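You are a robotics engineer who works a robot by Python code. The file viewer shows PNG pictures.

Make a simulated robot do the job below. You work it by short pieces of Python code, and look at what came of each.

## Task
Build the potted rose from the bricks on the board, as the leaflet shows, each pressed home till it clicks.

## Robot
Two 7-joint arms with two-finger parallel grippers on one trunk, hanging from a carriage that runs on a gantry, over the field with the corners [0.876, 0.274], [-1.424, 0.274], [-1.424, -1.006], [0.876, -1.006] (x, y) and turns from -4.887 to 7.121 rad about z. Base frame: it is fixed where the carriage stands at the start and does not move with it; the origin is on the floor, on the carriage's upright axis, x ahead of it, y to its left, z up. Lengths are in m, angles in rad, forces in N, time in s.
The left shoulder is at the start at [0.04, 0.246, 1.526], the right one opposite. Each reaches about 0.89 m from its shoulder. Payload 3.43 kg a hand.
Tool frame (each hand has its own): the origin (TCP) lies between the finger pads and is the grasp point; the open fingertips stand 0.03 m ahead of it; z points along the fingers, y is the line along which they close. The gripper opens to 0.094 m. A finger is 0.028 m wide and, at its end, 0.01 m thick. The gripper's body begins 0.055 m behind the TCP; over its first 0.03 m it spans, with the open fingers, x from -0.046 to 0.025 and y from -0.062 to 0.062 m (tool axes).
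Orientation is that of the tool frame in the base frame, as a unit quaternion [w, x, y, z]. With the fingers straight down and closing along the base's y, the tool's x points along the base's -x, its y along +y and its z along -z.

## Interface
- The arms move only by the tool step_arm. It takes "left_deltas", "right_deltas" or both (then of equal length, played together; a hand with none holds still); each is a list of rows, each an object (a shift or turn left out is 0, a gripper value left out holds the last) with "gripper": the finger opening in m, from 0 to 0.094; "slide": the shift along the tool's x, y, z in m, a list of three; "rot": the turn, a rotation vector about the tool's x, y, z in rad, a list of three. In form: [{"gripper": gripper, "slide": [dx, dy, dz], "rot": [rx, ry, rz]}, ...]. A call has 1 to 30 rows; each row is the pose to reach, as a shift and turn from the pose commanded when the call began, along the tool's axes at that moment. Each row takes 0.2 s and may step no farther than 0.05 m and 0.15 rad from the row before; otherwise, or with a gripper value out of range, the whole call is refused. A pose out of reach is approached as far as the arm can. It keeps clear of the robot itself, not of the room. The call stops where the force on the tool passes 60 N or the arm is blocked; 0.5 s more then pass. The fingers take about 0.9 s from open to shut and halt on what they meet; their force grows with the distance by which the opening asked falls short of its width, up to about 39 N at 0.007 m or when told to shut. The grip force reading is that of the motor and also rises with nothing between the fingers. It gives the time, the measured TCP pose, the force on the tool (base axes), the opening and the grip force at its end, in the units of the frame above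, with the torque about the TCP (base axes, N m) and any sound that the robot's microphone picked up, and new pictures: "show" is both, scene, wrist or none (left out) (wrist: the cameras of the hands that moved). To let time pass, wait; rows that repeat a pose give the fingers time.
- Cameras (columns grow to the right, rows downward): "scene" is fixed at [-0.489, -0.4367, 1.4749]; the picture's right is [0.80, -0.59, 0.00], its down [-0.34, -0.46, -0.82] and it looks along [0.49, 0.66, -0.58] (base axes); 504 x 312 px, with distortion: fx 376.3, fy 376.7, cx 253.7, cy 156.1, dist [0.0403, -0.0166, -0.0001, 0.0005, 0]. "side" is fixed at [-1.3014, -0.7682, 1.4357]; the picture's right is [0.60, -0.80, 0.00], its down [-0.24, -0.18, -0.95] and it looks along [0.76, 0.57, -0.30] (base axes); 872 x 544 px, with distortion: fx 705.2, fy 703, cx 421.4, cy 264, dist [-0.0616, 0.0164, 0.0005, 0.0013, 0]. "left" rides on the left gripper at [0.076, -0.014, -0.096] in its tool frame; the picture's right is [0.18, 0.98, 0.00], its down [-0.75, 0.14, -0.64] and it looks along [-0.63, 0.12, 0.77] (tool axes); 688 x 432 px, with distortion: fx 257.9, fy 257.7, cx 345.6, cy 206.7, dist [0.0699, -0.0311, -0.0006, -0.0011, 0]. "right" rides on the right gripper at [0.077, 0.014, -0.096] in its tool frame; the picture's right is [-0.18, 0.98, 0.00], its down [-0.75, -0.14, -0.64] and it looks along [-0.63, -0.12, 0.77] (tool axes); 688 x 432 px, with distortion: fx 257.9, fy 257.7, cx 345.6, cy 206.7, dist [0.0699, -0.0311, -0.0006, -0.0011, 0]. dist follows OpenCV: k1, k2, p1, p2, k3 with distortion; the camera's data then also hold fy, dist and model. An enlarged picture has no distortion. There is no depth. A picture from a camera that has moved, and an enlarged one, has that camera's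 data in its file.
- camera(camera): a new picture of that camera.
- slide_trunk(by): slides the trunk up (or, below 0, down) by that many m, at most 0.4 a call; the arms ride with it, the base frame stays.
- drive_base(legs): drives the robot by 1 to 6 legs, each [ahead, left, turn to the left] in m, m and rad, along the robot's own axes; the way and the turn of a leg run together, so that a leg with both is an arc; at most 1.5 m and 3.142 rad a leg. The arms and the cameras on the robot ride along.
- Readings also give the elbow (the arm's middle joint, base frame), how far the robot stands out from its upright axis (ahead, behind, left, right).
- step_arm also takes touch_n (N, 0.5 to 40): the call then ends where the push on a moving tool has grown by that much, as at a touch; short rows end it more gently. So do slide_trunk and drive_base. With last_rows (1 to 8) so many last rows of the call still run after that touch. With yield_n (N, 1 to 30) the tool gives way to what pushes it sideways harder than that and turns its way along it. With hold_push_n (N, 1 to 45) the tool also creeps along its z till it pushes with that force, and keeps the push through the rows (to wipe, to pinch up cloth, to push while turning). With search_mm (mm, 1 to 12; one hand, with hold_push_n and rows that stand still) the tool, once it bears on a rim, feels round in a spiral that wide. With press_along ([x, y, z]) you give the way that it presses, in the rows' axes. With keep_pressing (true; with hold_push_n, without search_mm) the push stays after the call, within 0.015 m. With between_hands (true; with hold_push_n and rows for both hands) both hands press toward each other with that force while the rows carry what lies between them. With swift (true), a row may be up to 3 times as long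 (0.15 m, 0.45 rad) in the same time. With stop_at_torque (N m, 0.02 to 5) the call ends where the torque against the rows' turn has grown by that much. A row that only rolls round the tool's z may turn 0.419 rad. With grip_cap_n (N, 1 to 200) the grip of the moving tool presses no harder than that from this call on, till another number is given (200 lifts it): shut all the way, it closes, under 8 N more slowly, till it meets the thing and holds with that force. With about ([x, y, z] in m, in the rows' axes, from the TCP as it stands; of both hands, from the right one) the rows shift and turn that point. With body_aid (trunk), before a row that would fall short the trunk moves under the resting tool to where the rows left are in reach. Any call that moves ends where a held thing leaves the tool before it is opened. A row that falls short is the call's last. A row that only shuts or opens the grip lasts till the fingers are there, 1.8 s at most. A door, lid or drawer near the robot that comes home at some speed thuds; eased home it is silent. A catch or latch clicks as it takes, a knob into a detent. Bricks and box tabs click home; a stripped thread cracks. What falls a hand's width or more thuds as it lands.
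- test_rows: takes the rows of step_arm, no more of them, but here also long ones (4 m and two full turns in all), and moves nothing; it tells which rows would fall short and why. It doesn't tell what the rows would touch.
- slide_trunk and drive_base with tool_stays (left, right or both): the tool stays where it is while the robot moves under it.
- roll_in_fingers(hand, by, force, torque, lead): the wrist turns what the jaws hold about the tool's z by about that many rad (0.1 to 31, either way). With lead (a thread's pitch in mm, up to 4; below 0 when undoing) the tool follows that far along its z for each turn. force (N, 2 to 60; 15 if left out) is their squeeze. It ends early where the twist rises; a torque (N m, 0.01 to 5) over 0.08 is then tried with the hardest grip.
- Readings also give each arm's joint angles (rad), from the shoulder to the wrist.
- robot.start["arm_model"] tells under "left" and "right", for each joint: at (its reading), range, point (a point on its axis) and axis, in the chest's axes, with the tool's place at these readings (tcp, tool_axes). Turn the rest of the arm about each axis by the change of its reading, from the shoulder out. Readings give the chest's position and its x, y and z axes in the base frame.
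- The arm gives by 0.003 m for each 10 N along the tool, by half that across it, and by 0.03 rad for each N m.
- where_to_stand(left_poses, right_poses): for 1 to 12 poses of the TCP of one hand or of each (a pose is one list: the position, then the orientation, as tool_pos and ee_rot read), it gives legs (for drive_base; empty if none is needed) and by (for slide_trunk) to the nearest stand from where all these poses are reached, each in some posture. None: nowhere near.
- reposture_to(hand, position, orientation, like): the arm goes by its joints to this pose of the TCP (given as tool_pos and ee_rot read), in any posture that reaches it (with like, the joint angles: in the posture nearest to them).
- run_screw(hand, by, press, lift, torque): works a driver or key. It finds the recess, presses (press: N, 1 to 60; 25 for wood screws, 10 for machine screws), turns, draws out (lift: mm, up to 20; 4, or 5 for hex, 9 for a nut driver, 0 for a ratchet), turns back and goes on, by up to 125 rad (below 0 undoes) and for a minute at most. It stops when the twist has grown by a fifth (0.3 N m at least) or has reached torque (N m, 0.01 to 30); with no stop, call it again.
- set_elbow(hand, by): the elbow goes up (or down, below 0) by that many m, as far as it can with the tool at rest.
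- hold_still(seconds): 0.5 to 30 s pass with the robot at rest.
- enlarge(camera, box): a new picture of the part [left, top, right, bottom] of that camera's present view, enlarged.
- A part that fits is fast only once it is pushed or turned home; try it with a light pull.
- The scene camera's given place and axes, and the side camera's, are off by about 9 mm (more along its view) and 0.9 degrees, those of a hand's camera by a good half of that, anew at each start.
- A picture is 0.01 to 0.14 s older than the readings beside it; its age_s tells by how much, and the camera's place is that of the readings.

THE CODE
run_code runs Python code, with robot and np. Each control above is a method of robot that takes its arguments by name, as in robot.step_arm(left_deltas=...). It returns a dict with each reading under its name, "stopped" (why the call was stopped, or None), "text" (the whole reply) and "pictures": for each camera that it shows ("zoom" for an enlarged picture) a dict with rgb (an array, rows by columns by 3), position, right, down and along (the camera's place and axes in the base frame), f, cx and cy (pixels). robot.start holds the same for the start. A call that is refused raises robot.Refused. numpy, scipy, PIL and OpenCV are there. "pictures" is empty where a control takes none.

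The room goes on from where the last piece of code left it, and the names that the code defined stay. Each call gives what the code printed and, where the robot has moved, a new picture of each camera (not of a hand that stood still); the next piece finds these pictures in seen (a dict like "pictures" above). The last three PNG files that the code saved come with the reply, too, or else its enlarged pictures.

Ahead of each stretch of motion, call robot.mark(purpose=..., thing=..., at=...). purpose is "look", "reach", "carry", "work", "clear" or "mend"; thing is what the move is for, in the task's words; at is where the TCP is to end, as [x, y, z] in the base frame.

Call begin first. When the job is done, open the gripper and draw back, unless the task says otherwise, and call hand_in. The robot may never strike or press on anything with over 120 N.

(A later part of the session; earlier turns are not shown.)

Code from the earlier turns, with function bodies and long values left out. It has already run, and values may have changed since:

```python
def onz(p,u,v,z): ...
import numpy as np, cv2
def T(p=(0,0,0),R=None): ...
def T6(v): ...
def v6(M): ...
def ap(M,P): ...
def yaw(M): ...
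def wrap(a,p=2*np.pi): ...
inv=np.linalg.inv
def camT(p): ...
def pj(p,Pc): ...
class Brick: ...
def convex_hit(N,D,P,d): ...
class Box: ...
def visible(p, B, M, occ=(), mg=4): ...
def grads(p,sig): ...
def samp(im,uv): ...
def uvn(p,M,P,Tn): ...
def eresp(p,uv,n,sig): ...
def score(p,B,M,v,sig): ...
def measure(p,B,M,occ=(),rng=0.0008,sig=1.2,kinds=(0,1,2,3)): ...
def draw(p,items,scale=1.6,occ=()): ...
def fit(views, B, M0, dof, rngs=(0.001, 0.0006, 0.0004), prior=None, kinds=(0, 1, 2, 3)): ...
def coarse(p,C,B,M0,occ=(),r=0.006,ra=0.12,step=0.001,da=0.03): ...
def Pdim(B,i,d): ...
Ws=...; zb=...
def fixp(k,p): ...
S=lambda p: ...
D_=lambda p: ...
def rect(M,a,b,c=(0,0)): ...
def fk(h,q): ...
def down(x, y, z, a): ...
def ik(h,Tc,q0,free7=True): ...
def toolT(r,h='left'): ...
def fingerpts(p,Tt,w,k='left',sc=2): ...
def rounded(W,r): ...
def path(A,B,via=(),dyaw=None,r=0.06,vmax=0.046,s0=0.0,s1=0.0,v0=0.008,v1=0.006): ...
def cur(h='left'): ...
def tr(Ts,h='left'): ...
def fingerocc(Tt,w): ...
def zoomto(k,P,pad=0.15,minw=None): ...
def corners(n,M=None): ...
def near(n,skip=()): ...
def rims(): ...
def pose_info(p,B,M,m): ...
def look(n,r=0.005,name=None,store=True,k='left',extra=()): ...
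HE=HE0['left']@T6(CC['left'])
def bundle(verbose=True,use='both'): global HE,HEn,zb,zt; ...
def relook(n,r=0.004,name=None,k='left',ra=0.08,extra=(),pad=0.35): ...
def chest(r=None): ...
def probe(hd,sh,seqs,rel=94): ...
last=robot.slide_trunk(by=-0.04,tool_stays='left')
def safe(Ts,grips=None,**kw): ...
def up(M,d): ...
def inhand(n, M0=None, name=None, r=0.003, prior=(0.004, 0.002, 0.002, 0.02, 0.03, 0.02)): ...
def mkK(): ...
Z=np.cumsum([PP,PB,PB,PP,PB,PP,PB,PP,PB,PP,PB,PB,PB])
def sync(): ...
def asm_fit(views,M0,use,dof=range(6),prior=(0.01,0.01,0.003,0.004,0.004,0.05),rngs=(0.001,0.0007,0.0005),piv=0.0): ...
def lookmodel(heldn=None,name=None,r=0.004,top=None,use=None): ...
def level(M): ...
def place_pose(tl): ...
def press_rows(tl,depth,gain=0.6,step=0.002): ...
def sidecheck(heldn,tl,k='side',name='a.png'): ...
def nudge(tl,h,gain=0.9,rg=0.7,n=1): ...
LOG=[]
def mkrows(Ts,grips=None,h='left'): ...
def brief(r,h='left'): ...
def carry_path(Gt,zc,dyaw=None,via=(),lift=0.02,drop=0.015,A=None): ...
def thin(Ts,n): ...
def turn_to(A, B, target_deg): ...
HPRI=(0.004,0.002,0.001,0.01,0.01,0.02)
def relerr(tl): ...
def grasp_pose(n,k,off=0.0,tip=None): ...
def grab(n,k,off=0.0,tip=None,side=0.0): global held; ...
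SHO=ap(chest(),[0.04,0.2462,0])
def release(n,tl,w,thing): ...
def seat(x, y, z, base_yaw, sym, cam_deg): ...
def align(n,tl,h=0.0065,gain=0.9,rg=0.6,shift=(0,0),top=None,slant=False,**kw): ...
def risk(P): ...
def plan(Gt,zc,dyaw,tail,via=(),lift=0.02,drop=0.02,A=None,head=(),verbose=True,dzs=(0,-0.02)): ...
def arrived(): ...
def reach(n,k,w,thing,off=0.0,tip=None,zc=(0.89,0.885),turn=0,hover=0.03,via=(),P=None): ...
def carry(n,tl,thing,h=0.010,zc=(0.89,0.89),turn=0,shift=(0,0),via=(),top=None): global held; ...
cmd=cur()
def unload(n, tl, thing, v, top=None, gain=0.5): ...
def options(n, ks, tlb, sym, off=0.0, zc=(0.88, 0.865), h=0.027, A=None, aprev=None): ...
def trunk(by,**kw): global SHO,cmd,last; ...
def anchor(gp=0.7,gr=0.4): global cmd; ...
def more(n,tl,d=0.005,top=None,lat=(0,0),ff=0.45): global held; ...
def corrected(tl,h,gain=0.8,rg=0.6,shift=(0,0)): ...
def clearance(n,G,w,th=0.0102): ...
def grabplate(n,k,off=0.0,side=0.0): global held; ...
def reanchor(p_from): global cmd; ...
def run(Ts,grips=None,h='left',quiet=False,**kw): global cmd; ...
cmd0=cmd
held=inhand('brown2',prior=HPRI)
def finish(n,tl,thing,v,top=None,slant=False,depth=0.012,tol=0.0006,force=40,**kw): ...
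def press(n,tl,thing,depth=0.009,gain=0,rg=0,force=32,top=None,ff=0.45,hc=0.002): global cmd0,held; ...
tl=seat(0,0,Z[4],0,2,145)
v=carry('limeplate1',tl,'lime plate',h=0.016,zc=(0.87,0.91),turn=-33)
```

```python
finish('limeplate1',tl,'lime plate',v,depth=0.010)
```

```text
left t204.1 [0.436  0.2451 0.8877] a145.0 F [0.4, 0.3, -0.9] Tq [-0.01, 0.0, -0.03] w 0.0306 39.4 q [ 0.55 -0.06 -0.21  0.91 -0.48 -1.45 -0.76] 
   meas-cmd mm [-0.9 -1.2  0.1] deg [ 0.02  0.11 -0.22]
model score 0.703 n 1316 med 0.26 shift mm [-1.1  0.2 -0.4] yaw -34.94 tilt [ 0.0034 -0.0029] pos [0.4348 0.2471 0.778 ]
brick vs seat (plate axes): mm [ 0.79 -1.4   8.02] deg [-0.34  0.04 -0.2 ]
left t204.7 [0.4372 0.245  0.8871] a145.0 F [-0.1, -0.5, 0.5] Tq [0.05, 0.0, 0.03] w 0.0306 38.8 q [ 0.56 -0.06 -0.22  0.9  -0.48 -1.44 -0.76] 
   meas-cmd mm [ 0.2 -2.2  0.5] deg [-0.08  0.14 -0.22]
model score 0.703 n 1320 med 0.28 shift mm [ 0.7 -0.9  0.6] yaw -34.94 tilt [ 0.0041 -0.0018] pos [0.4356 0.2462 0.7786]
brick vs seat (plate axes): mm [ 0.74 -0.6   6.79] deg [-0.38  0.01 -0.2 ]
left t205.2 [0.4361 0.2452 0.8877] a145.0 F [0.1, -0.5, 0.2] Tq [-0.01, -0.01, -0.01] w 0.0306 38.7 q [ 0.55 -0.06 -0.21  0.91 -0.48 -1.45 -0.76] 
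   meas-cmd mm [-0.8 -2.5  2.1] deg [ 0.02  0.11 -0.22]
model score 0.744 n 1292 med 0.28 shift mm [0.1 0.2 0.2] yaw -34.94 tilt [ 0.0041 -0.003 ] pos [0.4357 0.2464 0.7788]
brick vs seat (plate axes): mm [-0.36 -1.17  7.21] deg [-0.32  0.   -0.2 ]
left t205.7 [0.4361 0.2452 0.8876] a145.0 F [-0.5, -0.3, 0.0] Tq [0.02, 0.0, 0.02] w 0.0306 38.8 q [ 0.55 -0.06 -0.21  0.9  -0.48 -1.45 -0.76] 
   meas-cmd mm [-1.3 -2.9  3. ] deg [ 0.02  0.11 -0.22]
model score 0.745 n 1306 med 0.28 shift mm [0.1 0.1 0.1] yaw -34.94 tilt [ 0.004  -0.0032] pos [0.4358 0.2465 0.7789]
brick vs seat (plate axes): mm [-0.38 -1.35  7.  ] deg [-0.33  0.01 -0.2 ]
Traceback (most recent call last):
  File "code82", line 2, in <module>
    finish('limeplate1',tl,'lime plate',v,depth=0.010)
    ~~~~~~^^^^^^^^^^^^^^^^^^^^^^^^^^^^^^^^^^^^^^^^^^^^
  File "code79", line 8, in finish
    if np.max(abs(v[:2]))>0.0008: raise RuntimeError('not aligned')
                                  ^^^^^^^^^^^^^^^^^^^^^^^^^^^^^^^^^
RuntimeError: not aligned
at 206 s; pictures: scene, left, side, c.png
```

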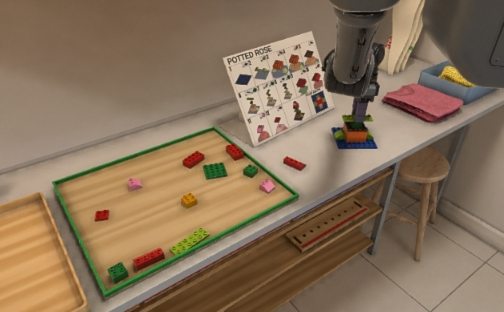

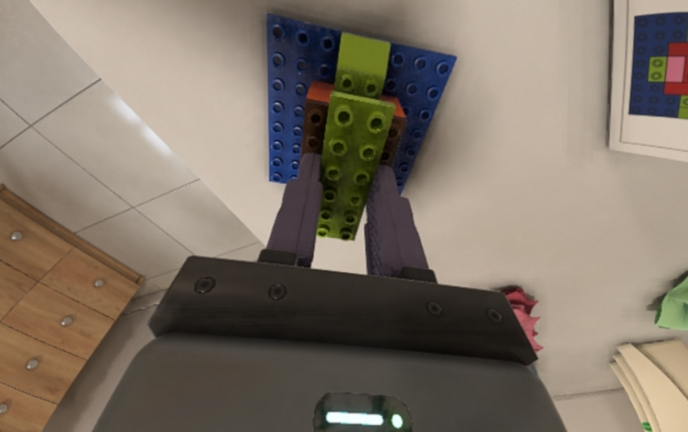

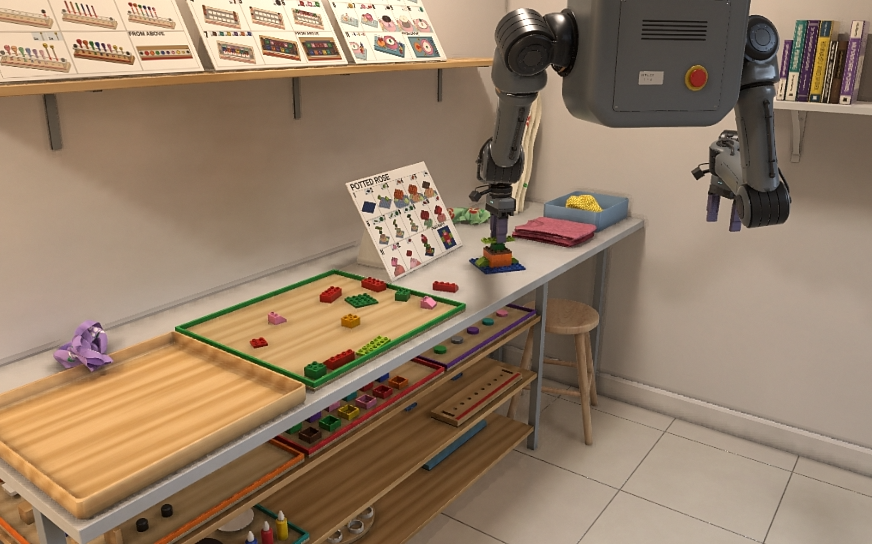

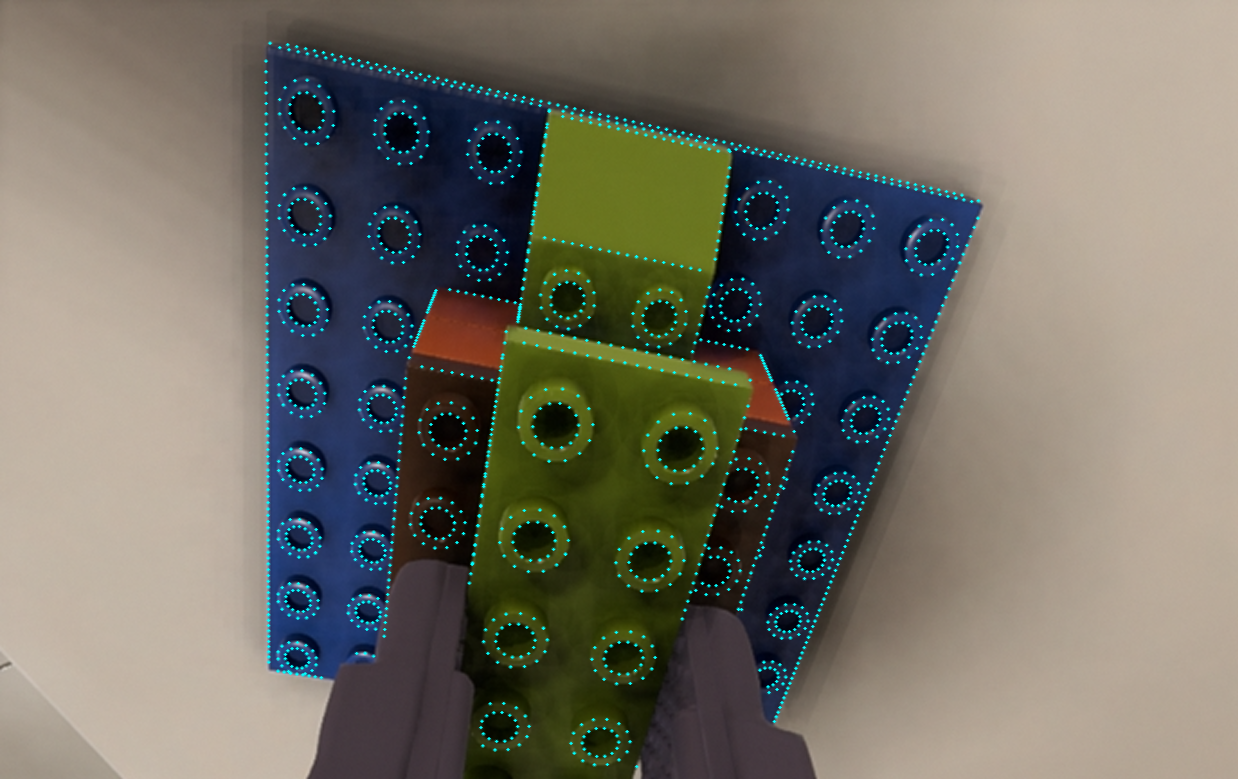

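```python
print(last['text'])
last=robot.hold_still(seconds=1.0);brief(last)
lookmodel('limeplate1','c.png',r=0.004);v=relerr(tl)
for c,m,q,F in LOG[-6:]: print(np.round(c[:3,3]*1e3,1),np.round(m[:3,3]*1e3,1),q,np.round((chest()@fk('left',q)[0])[:3,3]*1e3,1))
```

```text
time: 205.7
left_tool_pos: [0.4361, 0.2452, 0.8876]
left_ee_rot: [-0.003, 0.301, 0.954, -0.001]
left_wrist_force: [-0.5, -0.3, 0.0]
left_ft_torque: [0.02, 0.0, 0.02]
left_grip_width: 0.0306
left_gripper_force: 38.8
left_joint angles: [0.55, -0.061, -0.213, 0.904, -0.48, -1.449, -0.759]
left_elbow: [0.1383, 0.069, 1.15]
right_tool_pos: [0.637, -0.3283, 0.9837]
right_ee_rot: [0.0, 0.357, 0.934, 0.002]
right_wrist_force: [-0.6, -0.9, 0.8]
right_ft_torque: [0.01, 0.01, 0.02]
right_grip_width: 0.094
right_gripper_force: 0.1
right_joint angles: [-0.316, 0.08, 0.358, 2.145, 0.564, -1.92, 0.714]
right_elbow: [0.3239, -0.4771, 1.0943]
left joints allow a turn about the tool's z of: [4.189, -2.967]
trunk travel left (down, up): [-0.576, 0.205]
robot x, y, heading: [0.1367, -0.2558, 0.84]
stands out: [0.629, 0.109, 0.307, 0.473]
chest position: [0.1386, -0.2579, 1.4224]
chest axes: [[0.6686, 0.7436, 0.0], [-0.7436, 0.6686, 0.0], [0.0, 0.0, 1.0]]
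left t206.7 [0.4362 0.2451 0.8876] a145.0 F [0.0, 0.0, 0.3] Tq [-0.02, 0.03, 0.0] w 0.0306 39.0 q [ 0.55 -0.06 -0.21  0.9  -0.48 -1.45 -0.76] 
model score 0.766 n 1300 med 0.3 shift mm [-0. -0. -0.] yaw -34.95 tilt [ 0.0043 -0.0033] pos [0.4358 0.2465 0.7789]
brick vs seat (plate axes): mm [-0.22 -1.35  7.01] deg [-0.33 -0.01 -0.19]
[-380.1  274.7  818.1] [-380.1  274.9  818.2] [-0.141, 0.428, 1.487, 0.904, -0.609, -1.267, -1.78] [-379.2  274.3  817.1]
[436.2 246.4 896. ] [437.3 245.2 895.8] [0.545, -0.068, -0.201, 0.934, -0.489, -1.477, -0.756] [437.8 244.1 895.2]
[436.9 246.3 887.6] [436.  245.1 887.7] [0.55, -0.063, -0.213, 0.906, -0.478, -1.45, -0.759] [436.9 244.7 887.2]
[437.  247.2 886.6] [437.2 245.  887.1] [0.555, -0.063, -0.216, 0.895, -0.476, -1.445, -0.761] [437.3 245.  886. ]
[436.9 247.7 885.6] [436.1 245.2 887.7] [0.55, -0.061, -0.213, 0.906, -0.48, -1.449, -0.759] [436.1 245.6 887. ]
[437.4 248.1 884.6] [436.1 245.2 887.6] [0.55, -0.061, -0.213, 0.904, -0.48, -1.449, -0.759] [435.6 245.3 886.3]
at 207 s; pictures: scene, side, c.png
```

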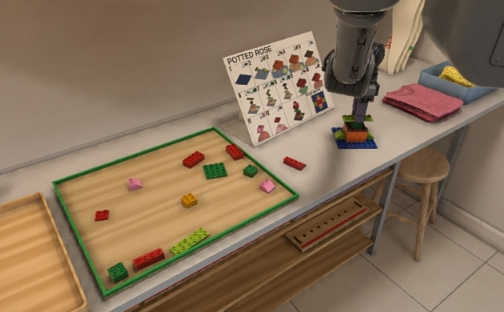

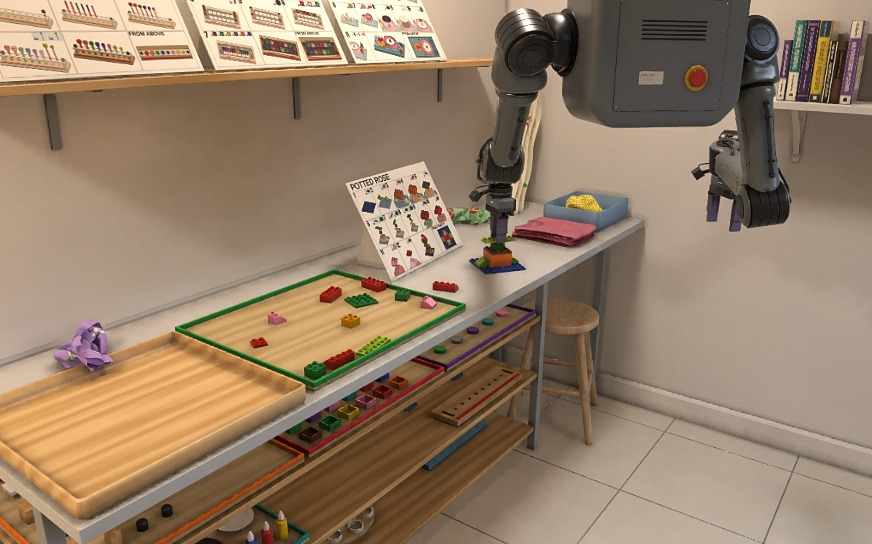

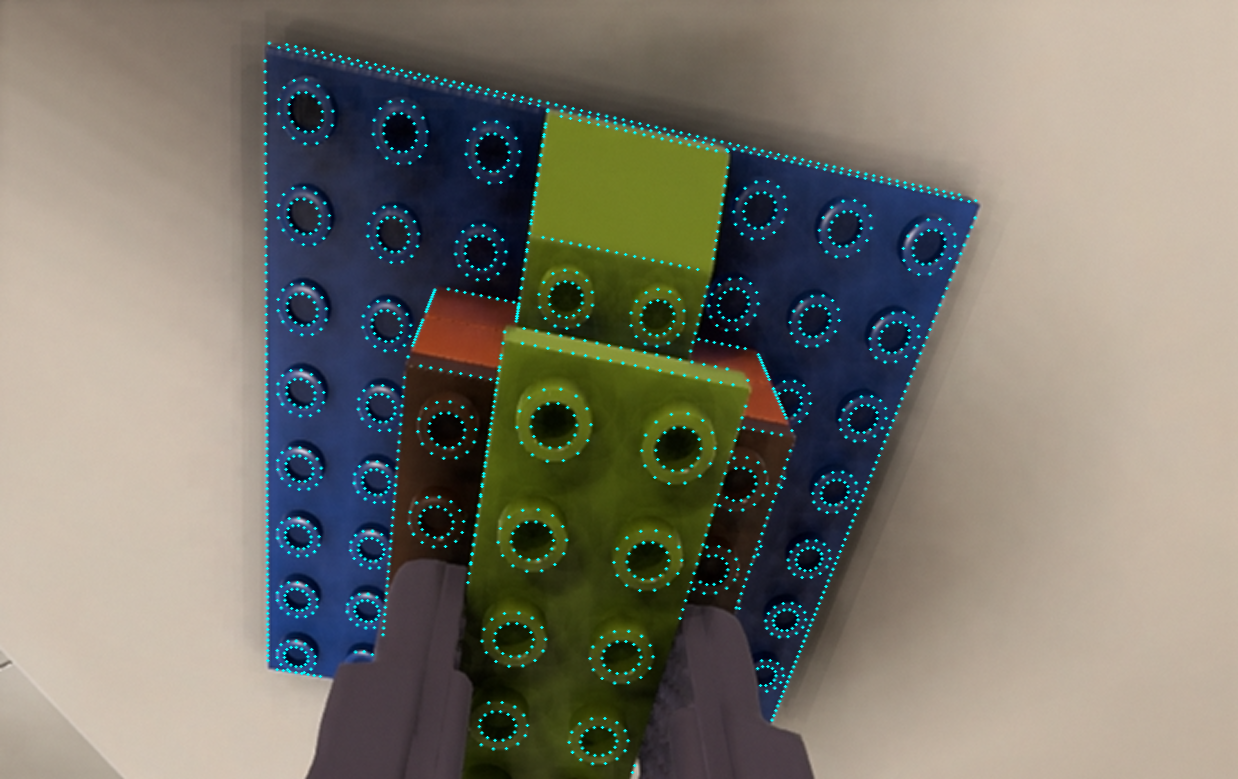

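```python
cmd=T(cur()[:3,3],cmd[:3,:3])
run([T(Ws['plate'][:3,:3]@np.r_[-v[:2],-0.0015])@cmd])
lookmodel('limeplate1','c.png',r=0.004);v=relerr(tl)
```

```text
left t207.2 [0.438  0.2479 0.8843] a145.0 F [-0.6, -0.2, 0.8] Tq [-0.02, 0.02, 0.01] w 0.0306 39.2 q [ 0.57 -0.06 -0.22  0.87 -0.47 -1.43 -0.76] 
   meas-cmd mm [ 0.8  1.8 -1.8] deg [ 0.02  0.11 -0.22]
model score 0.75 n 1289 med 0.27 shift mm [ 1.3  1.8 -0.3] yaw -35.06 tilt [ 0.004  -0.0037] pos [0.437  0.2483 0.7786]
brick vs seat (plate axes): mm [-0.33 -0.19  4.04] deg [-0.36 -0.02 -0.07]
at 207 s; pictures: scene, left, side, c.png
```

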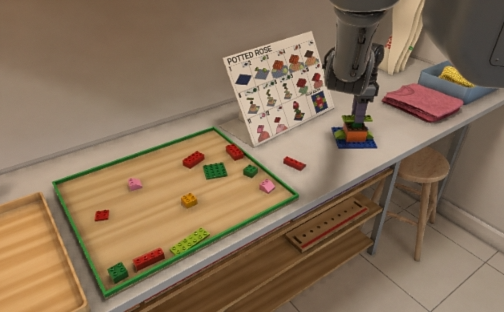

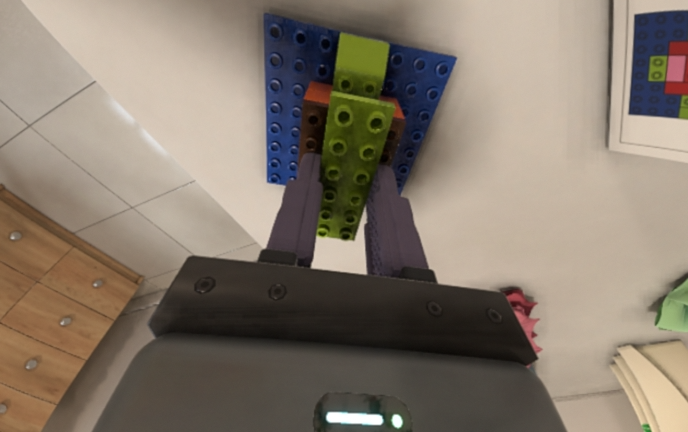

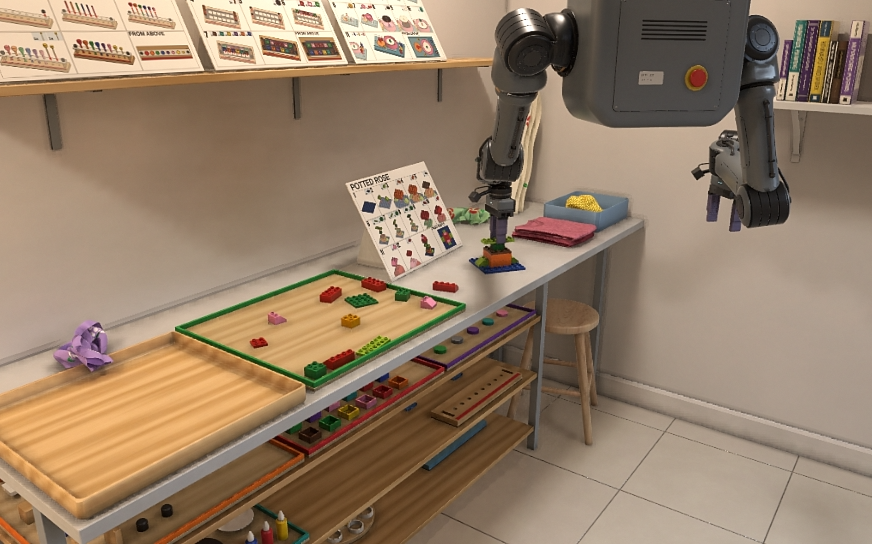

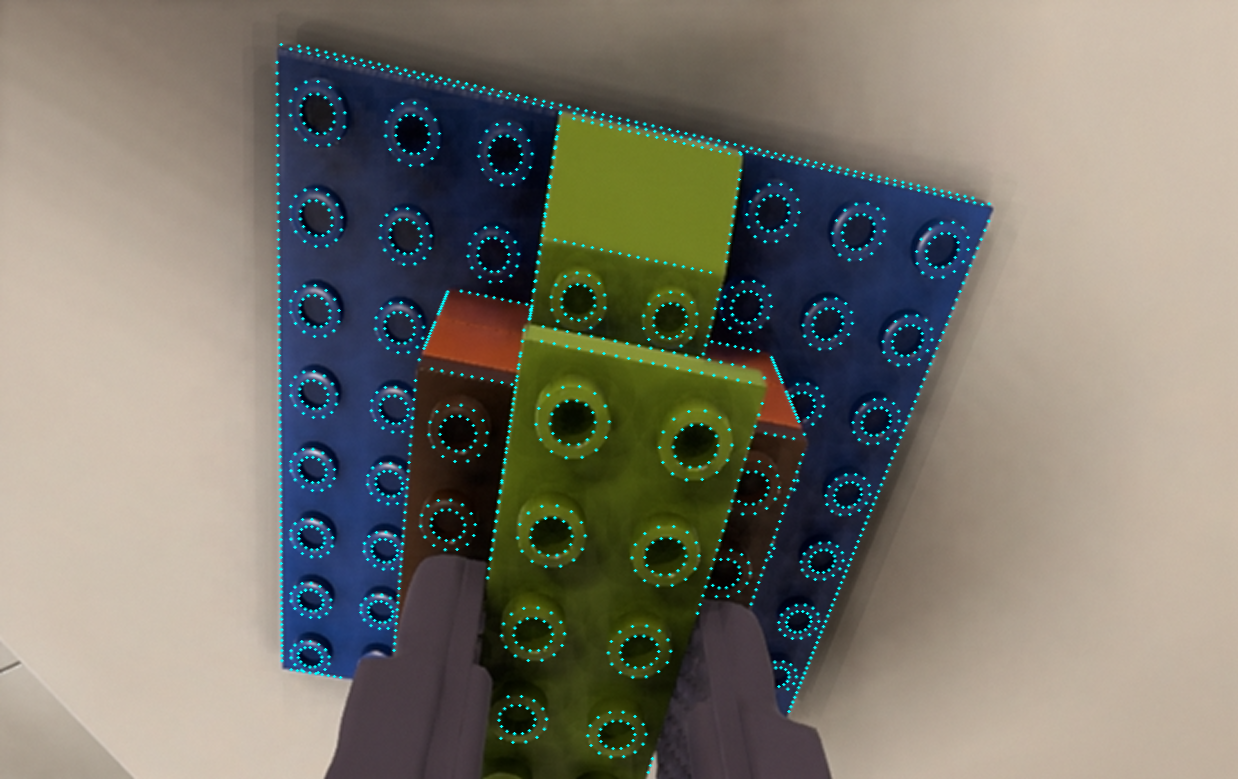

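```python
cmd=T(cur()[:3,3],cmd[:3,:3])
ck,v=press('limeplate1',tl,'lime plate',depth=0.009,force=40)
```

```text
left t208.4 [0.4366 0.2477 0.8813] a145.1 F [-2.0, -1.4, 22.2] Tq [-0.02, 0.07, 0.06] w 0.0306 38.9 q [ 0.56 -0.06 -0.23  0.87 -0.47 -1.41 -0.76] 
   > heard: click
   meas-cmd mm [ 2.7  2.6 10. ] deg [ 0.32 -0.1  -0.11]
held limeplate1 score 0.889 n 400 med 0.26 tool xyz mm [ 0.85 -0.34 31.23] yaw 179.91 tilt deg [ 0.14 -0.05]
model score 0.744 n 1264 med 0.31 shift mm [-1.3 -0.1  0.5] yaw -34.95 tilt [ 0.005 -0.003] pos [0.4357 0.2482 0.7791]
brick vs seat (plate axes): mm [-0.36 -0.22  0.56] deg [ 0.03 -0.   -0.05]
at 208 s; pictures: scene, left, side, c.png
```

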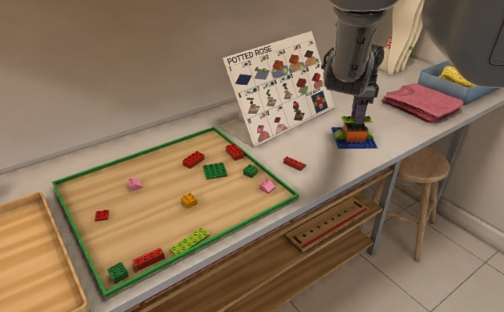

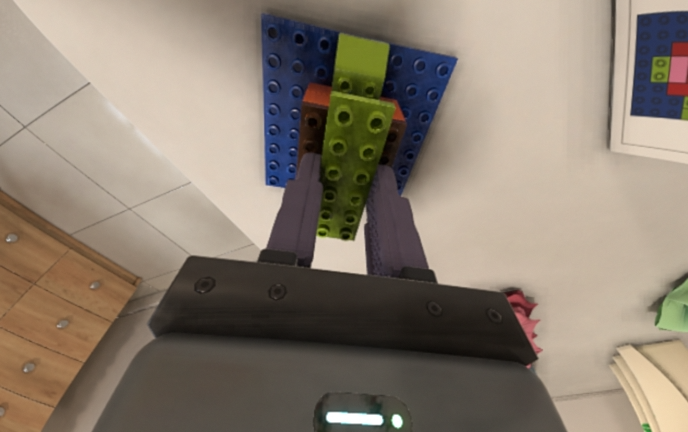

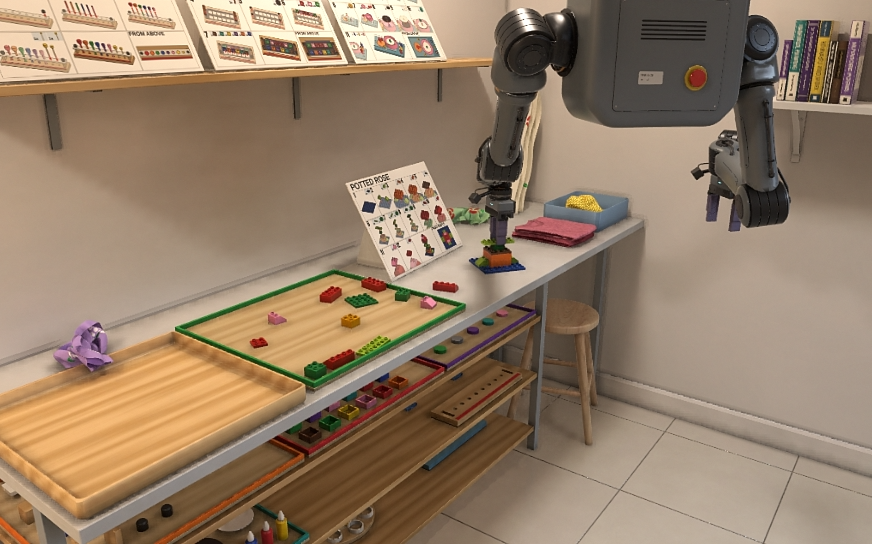

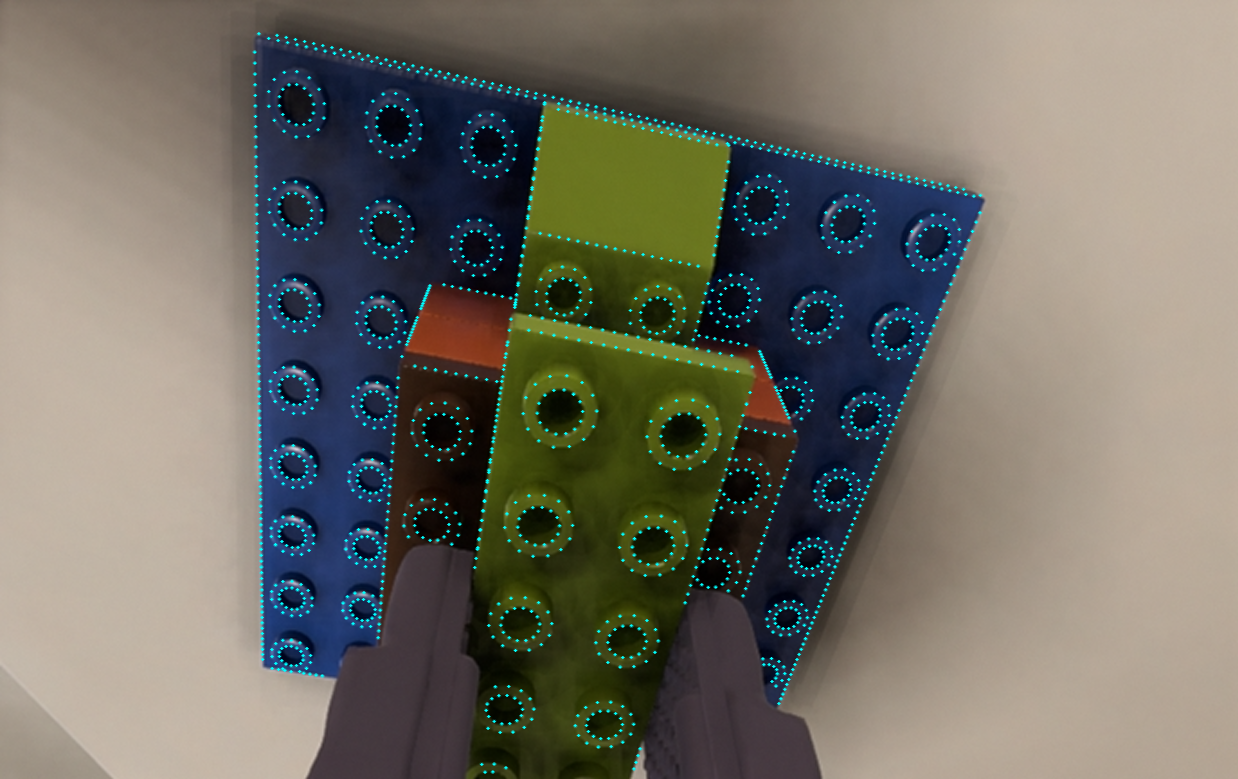

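```python
release('limeplate1',tl,0.048,'lime plate');anchor(0.7,0)
reach('green1',3,0.041,'green brick',zc=(0.915,0.872),turn=128)
print(clearance('green1',grasp_pose('green1',3),0.041))
```

```text
left t209.6 [0.4378 0.2464 0.8805] a145.1 F [0.3, 0.4, -1.0] Tq [-0.02, 0.01, -0.03] w 0.0477 0.1 q [ 0.57 -0.06 -0.23  0.86 -0.47 -1.42 -0.76] 
   meas-cmd mm [ 0.5 -1.4 -1.1] deg [-0.19  0.18 -0.11]
model score 0.728 n 1550 med 0.31 shift mm [ 0.4 -1.1 -0.3] yaw -34.95 tilt [ 0.0032 -0.0003] pos [0.4361 0.2472 0.7788]
plan rows 23 turn 128 (0, 0, 0, 0, 0)
left t215.5 [-0.4116  0.1593  0.8567] a-86.7 F [-0.5, -0.4, -0.4] Tq [-0.01, 0.03, 0.03] w 0.0406 0.2 q [ 0.    0.23  1.73  1.29  0.61 -1.51 -1.54] 
   meas-cmd mm [-0.1  1.6 -2.4] deg [-0.07 -0.41 -0.28]
green1 left score 0.746 n 211 med 0.41 shift mm [-0.4  0.7] deg 0.32
{'redslope1': np.float64(5.4), 'rim': np.float64(1.1)}
at 216 s; pictures: scene, left, side, a.png
```

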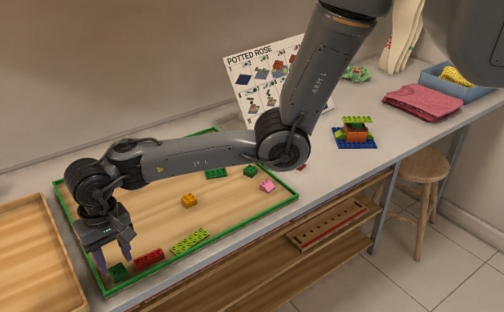

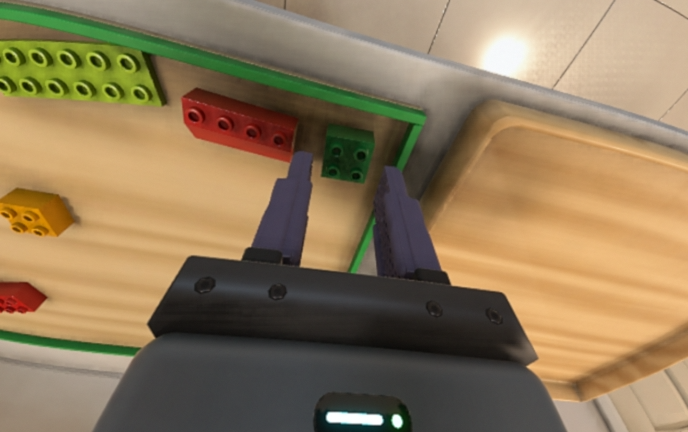

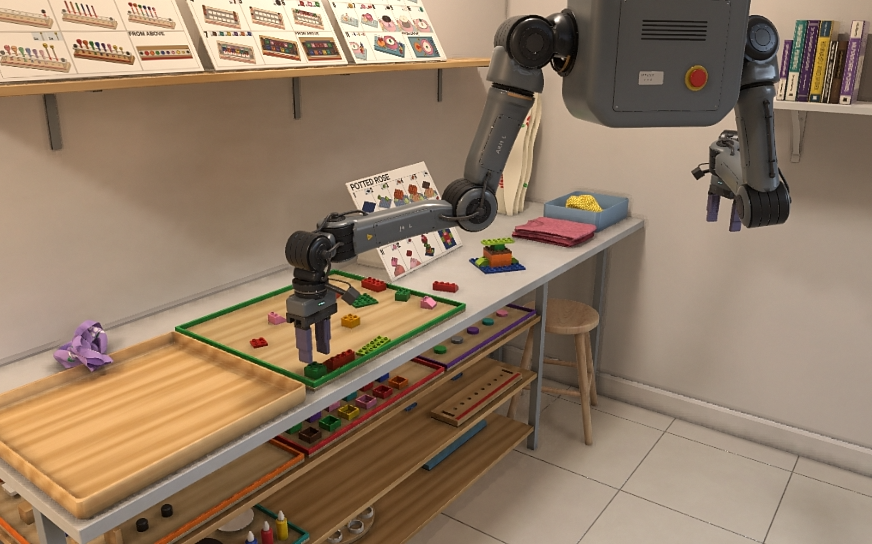

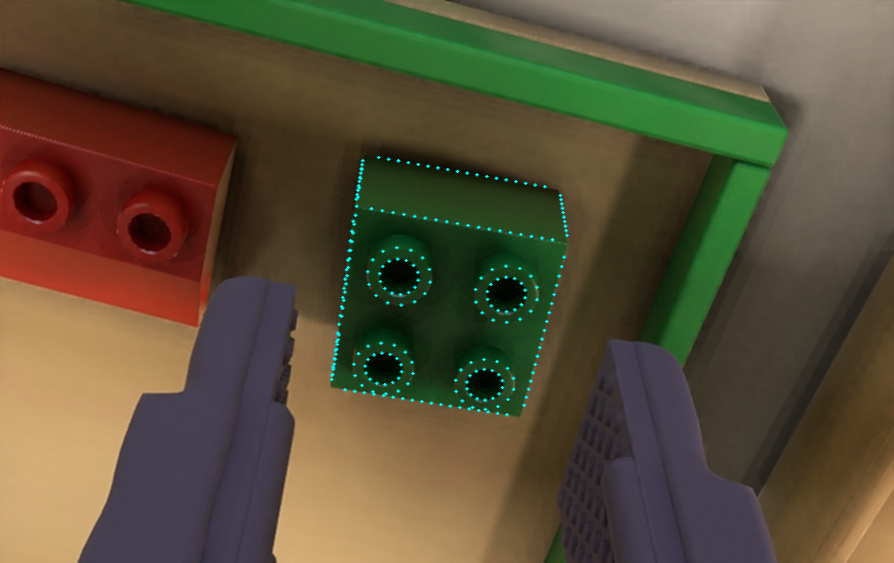

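```python
p=zoomto('left',corners('green1'),pad=1.0);Mh=cur()@HE;q=dict(p);q.update(position=Mh[:3,3],right=Mh[:3,0],down=Mh[:3,1],along=Mh[:3,2])
print('rim inner top corner',onz(q,738/1.3,161/1.3,zb+0.012),'foot',onz(q,712/1.3,157/1.3,zb),'green',Ws['green1'][:3,3])
grab('green1',3,side=-0.001,tip=0.0105)
tl=seat(0,0,Z[5],0,4,145)
v=carry('green1',tl,'green brick',h=0.016,zc=(0.878,0.922),turn=-128,top=['limeplate1'])
```

```text
rim inner top corner [-0.44819467  0.12713859  0.79805423] foot [-0.4482168   0.13156242  0.78605423] green [-0.41183867  0.15841354  0.78605423]
left t217.2 [-0.4099  0.1582  0.8293] a-86.2 F [0.0, -0.2, -0.8] Tq [0.03, 0.0, -0.01] w 0.0406 0.1 q [ 0.04  0.26  1.78  1.18  0.61 -1.4  -1.59] 
   meas-cmd mm [ 0.9 -0.3  2.7] deg [-0.07 -0.25 -0.11]
green1 left score 0.806 n 203 med 0.58 shift mm [1.3 0.7] deg -0.24
before closing: brick in tool mm [-1.   0.8 43.2]
grip 0.0302 38.4 [0.4, 0.5, -0.5]
held green1 score 0.824 n 158 med 0.52 tool xyz mm [-0.12 -0.22 42.22] yaw 90.03 tilt deg [ 0.38 -0.5 ]
plan rows 23 turn -129 (0, 0, 0, 0, 0)
left t223.1 [0.4359 0.2479 0.9147] a145.1 F [0.1, 0.2, 0.1] Tq [0.0, 0.02, -0.02] w 0.0302 39.0 q [ 0.48 -0.13 -0.22  1.07  0.18 -1.56 -1.37] 
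   meas-cmd mm [0.2 0.5 0.9] deg [0.09 0.23 0.06]
held green1 score 0.878 n 160 med 0.48 tool xyz mm [ 0.37 -0.31 41.51] yaw 90.05 tilt deg [ 0.25 -0.71]
model score 0.713 n 2781 med 0.33 shift mm [ 1.2  0.8 -0.1] yaw -35.01 tilt [ 0.0036 -0.0024] pos [0.4373 0.2479 0.7786]
brick vs seat (plate axes): mm [-1.7  -0.88 17.75] deg [0.08 0.2  0.15]
at 223 s; pictures: scene, left, side, c.png
```

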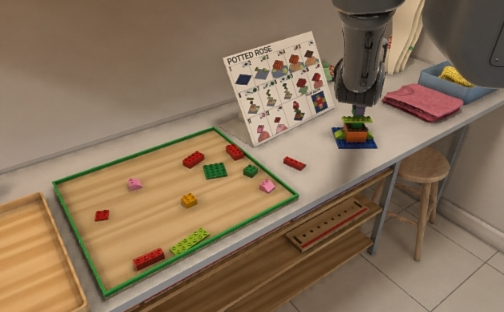

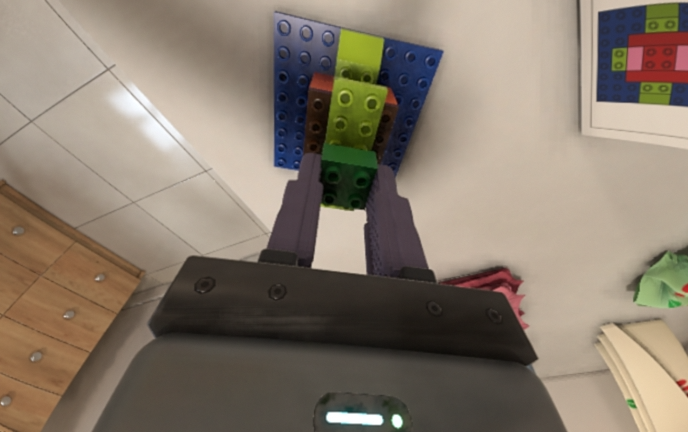

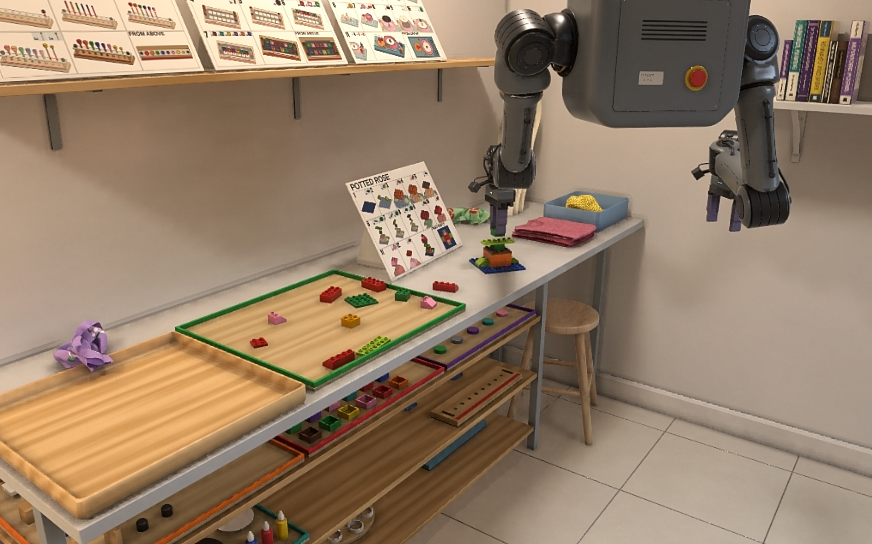

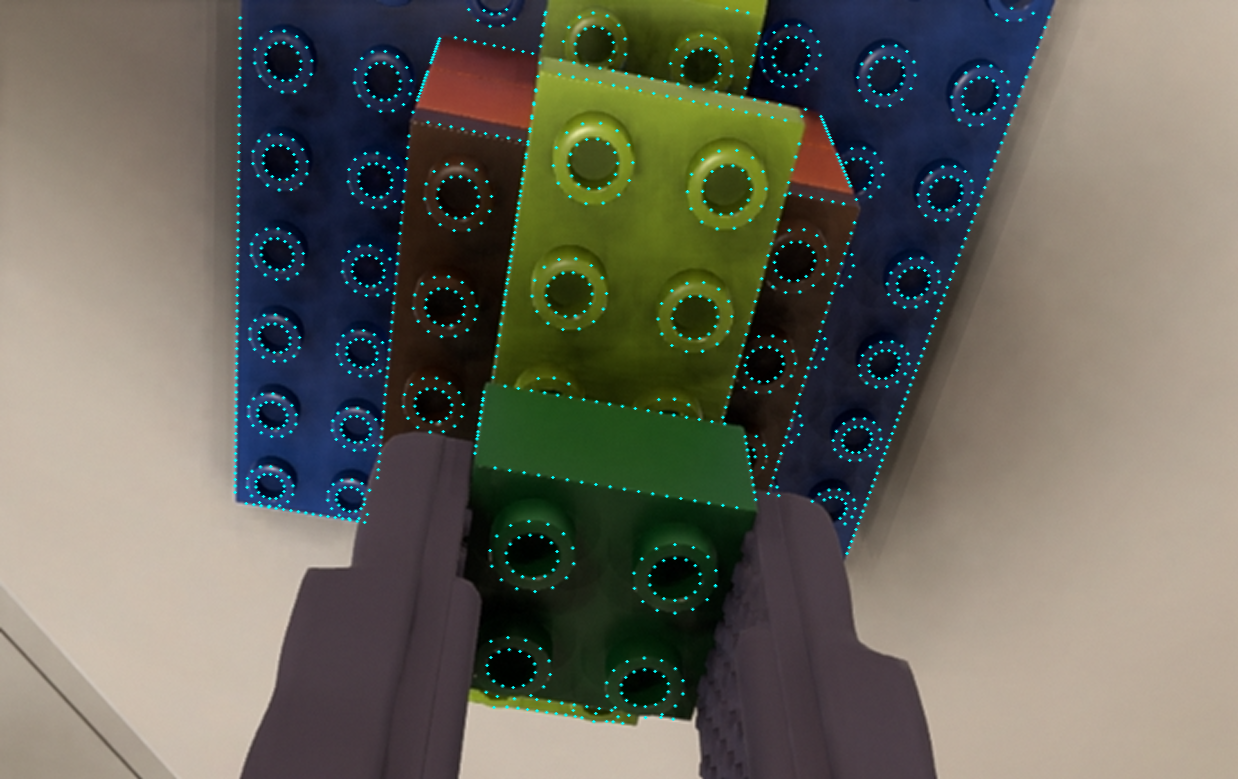

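```python
HPRI=(0.004,0.002,0.003,0.01,0.01,0.02)
def seatdown(n,tl,top=None,slant=False,h=0.003):
    global held
    B=corrected(tl,h,0.95,0.6)
    if slant: via=[B[:3,3]+[0,0,0.0045]]
    else: via=[B[:3,3]+[0,0,(cmd[2,3]-B[2,3])*0.6]]
    run(path(cmd,B,via,v0=0.004,v1=0.002,r=0.004),touch_n=12)
    lookmodel(n,'c.png',r=0.004,top=top);return relerr(tl)
def sweep(n,tl,v,top=None):
    e=np.linalg.norm(v[:2]);d=Ws['plate'][:3,:3]@np.r_[-v[:2]/e*(e+0.0012),0];dz=-max(0.001,v[2]-0.0035)
    run([T(d*0.5+[0,0,dz])@cmd,T(d+[0,0,dz])@cmd]);lookmodel(n,'c.png',r=0.004,top=top);return relerr(tl)
held=inhand('green1',prior=HPRI);held=inhand('green1',prior=HPRI);relerr(tl)
v=seatdown('green1',tl,['limeplate1'])
```

```text
held green1 score 0.889 n 161 med 0.56 tool xyz mm [ 0.28 -0.28 41.64] yaw 90.09 tilt deg [ 0.22 -0.7 ]
held green1 score 0.888 n 161 med 0.56 tool xyz mm [ 0.29 -0.28 41.64] yaw 90.09 tilt deg [ 0.23 -0.72]
brick vs seat (plate axes): mm [-1.62 -0.85 17.62] deg [0.1  0.21 0.19]
left t224.0 [0.4356 0.2478 0.9009] a145.0 F [-0.1, -0.4, 2.2] Tq [-0.02, 0.02, -0.01] w 0.0302 38.6 q [ 0.49 -0.13 -0.22  1.01  0.17 -1.51 -1.36] 
   meas-cmd mm [-1.3  0.2  1.1] deg [-0.13  0.34 -0.07]
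model score 0.727 n 2731 med 0.39 shift mm [-2.  -0.3  0.5] yaw -35.11 tilt [ 0.003  -0.0003] pos [0.4352 0.2476 0.7791]
brick vs seat (plate axes): mm [-0.06  0.03  3.37] deg [-0.04  0.24  0.18]
at 224 s; pictures: scene, left, side, c.png
```

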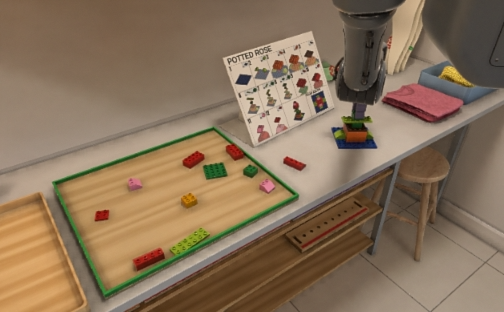

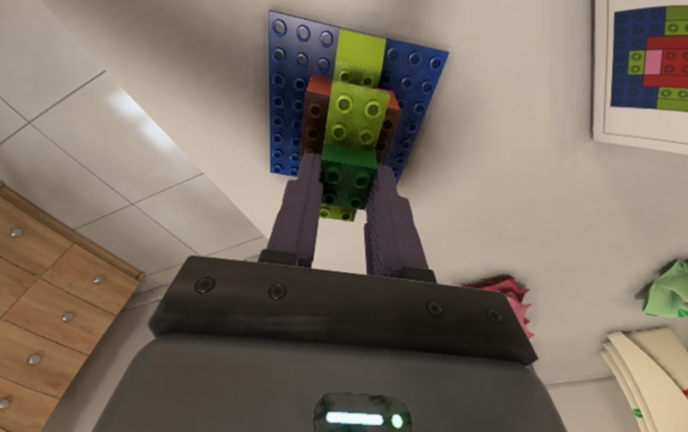

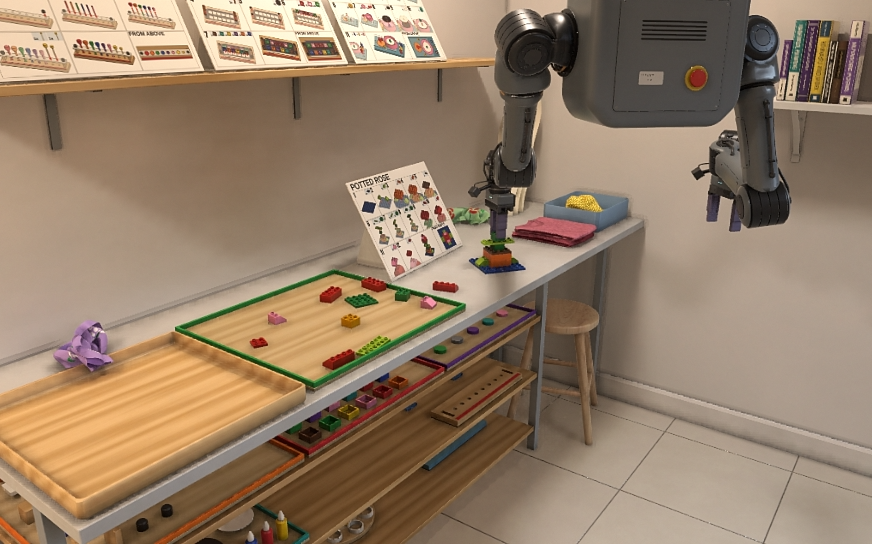

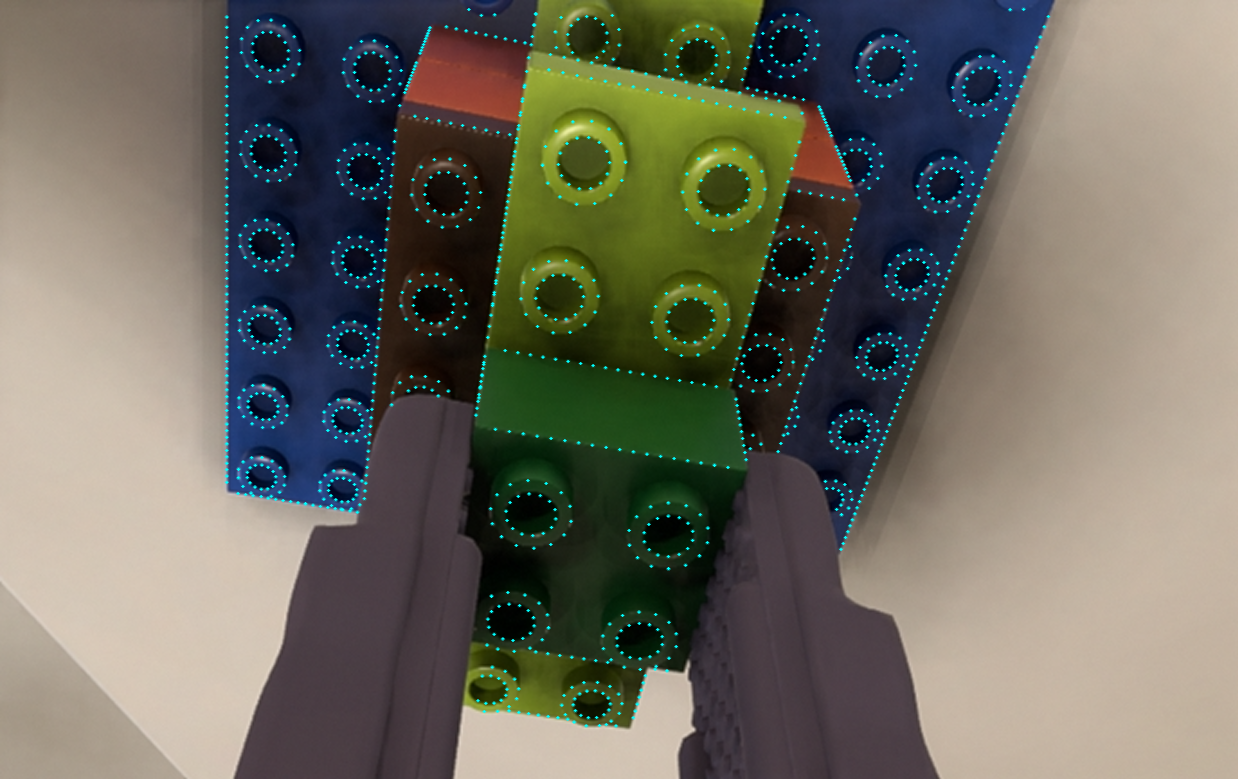

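```python
ck,v=press('green1',tl,'green brick',depth=0.009,force=40,top=['limeplate1'])
print(ck,v)
```

```text
left t225.2 [0.4363 0.2493 0.8982] a145.1 F [1.1, -2.1, 18.1] Tq [-0.2, 0.21, -0.02] w 0.0302 39.2 q [ 0.48 -0.13 -0.22  1.01  0.17 -1.5  -1.36] 
   > heard: click
   meas-cmd mm [ 3.5  4.5 10.8] deg [0.16 0.13 0.04]
held green1 score 0.858 n 160 med 0.49 tool xyz mm [ 0.36 -0.28 41.6 ] yaw 90.14 tilt deg [ 0.19 -0.78]
model score 0.777 n 2684 med 0.34 shift mm [0.8 1.8 0.6] yaw -34.97 tilt [ 0.0032 -0.0014] pos [0.4361 0.2495 0.7797]
brick vs seat (plate axes): mm [-0.09  0.02  0.14] deg [0.32 0.26 0.2 ]
True [-0.00008605  0.00001828  0.00014217  0.00559227  0.0044656   0.00354558]
at 225 s; pictures: scene, left, side, c.png
```

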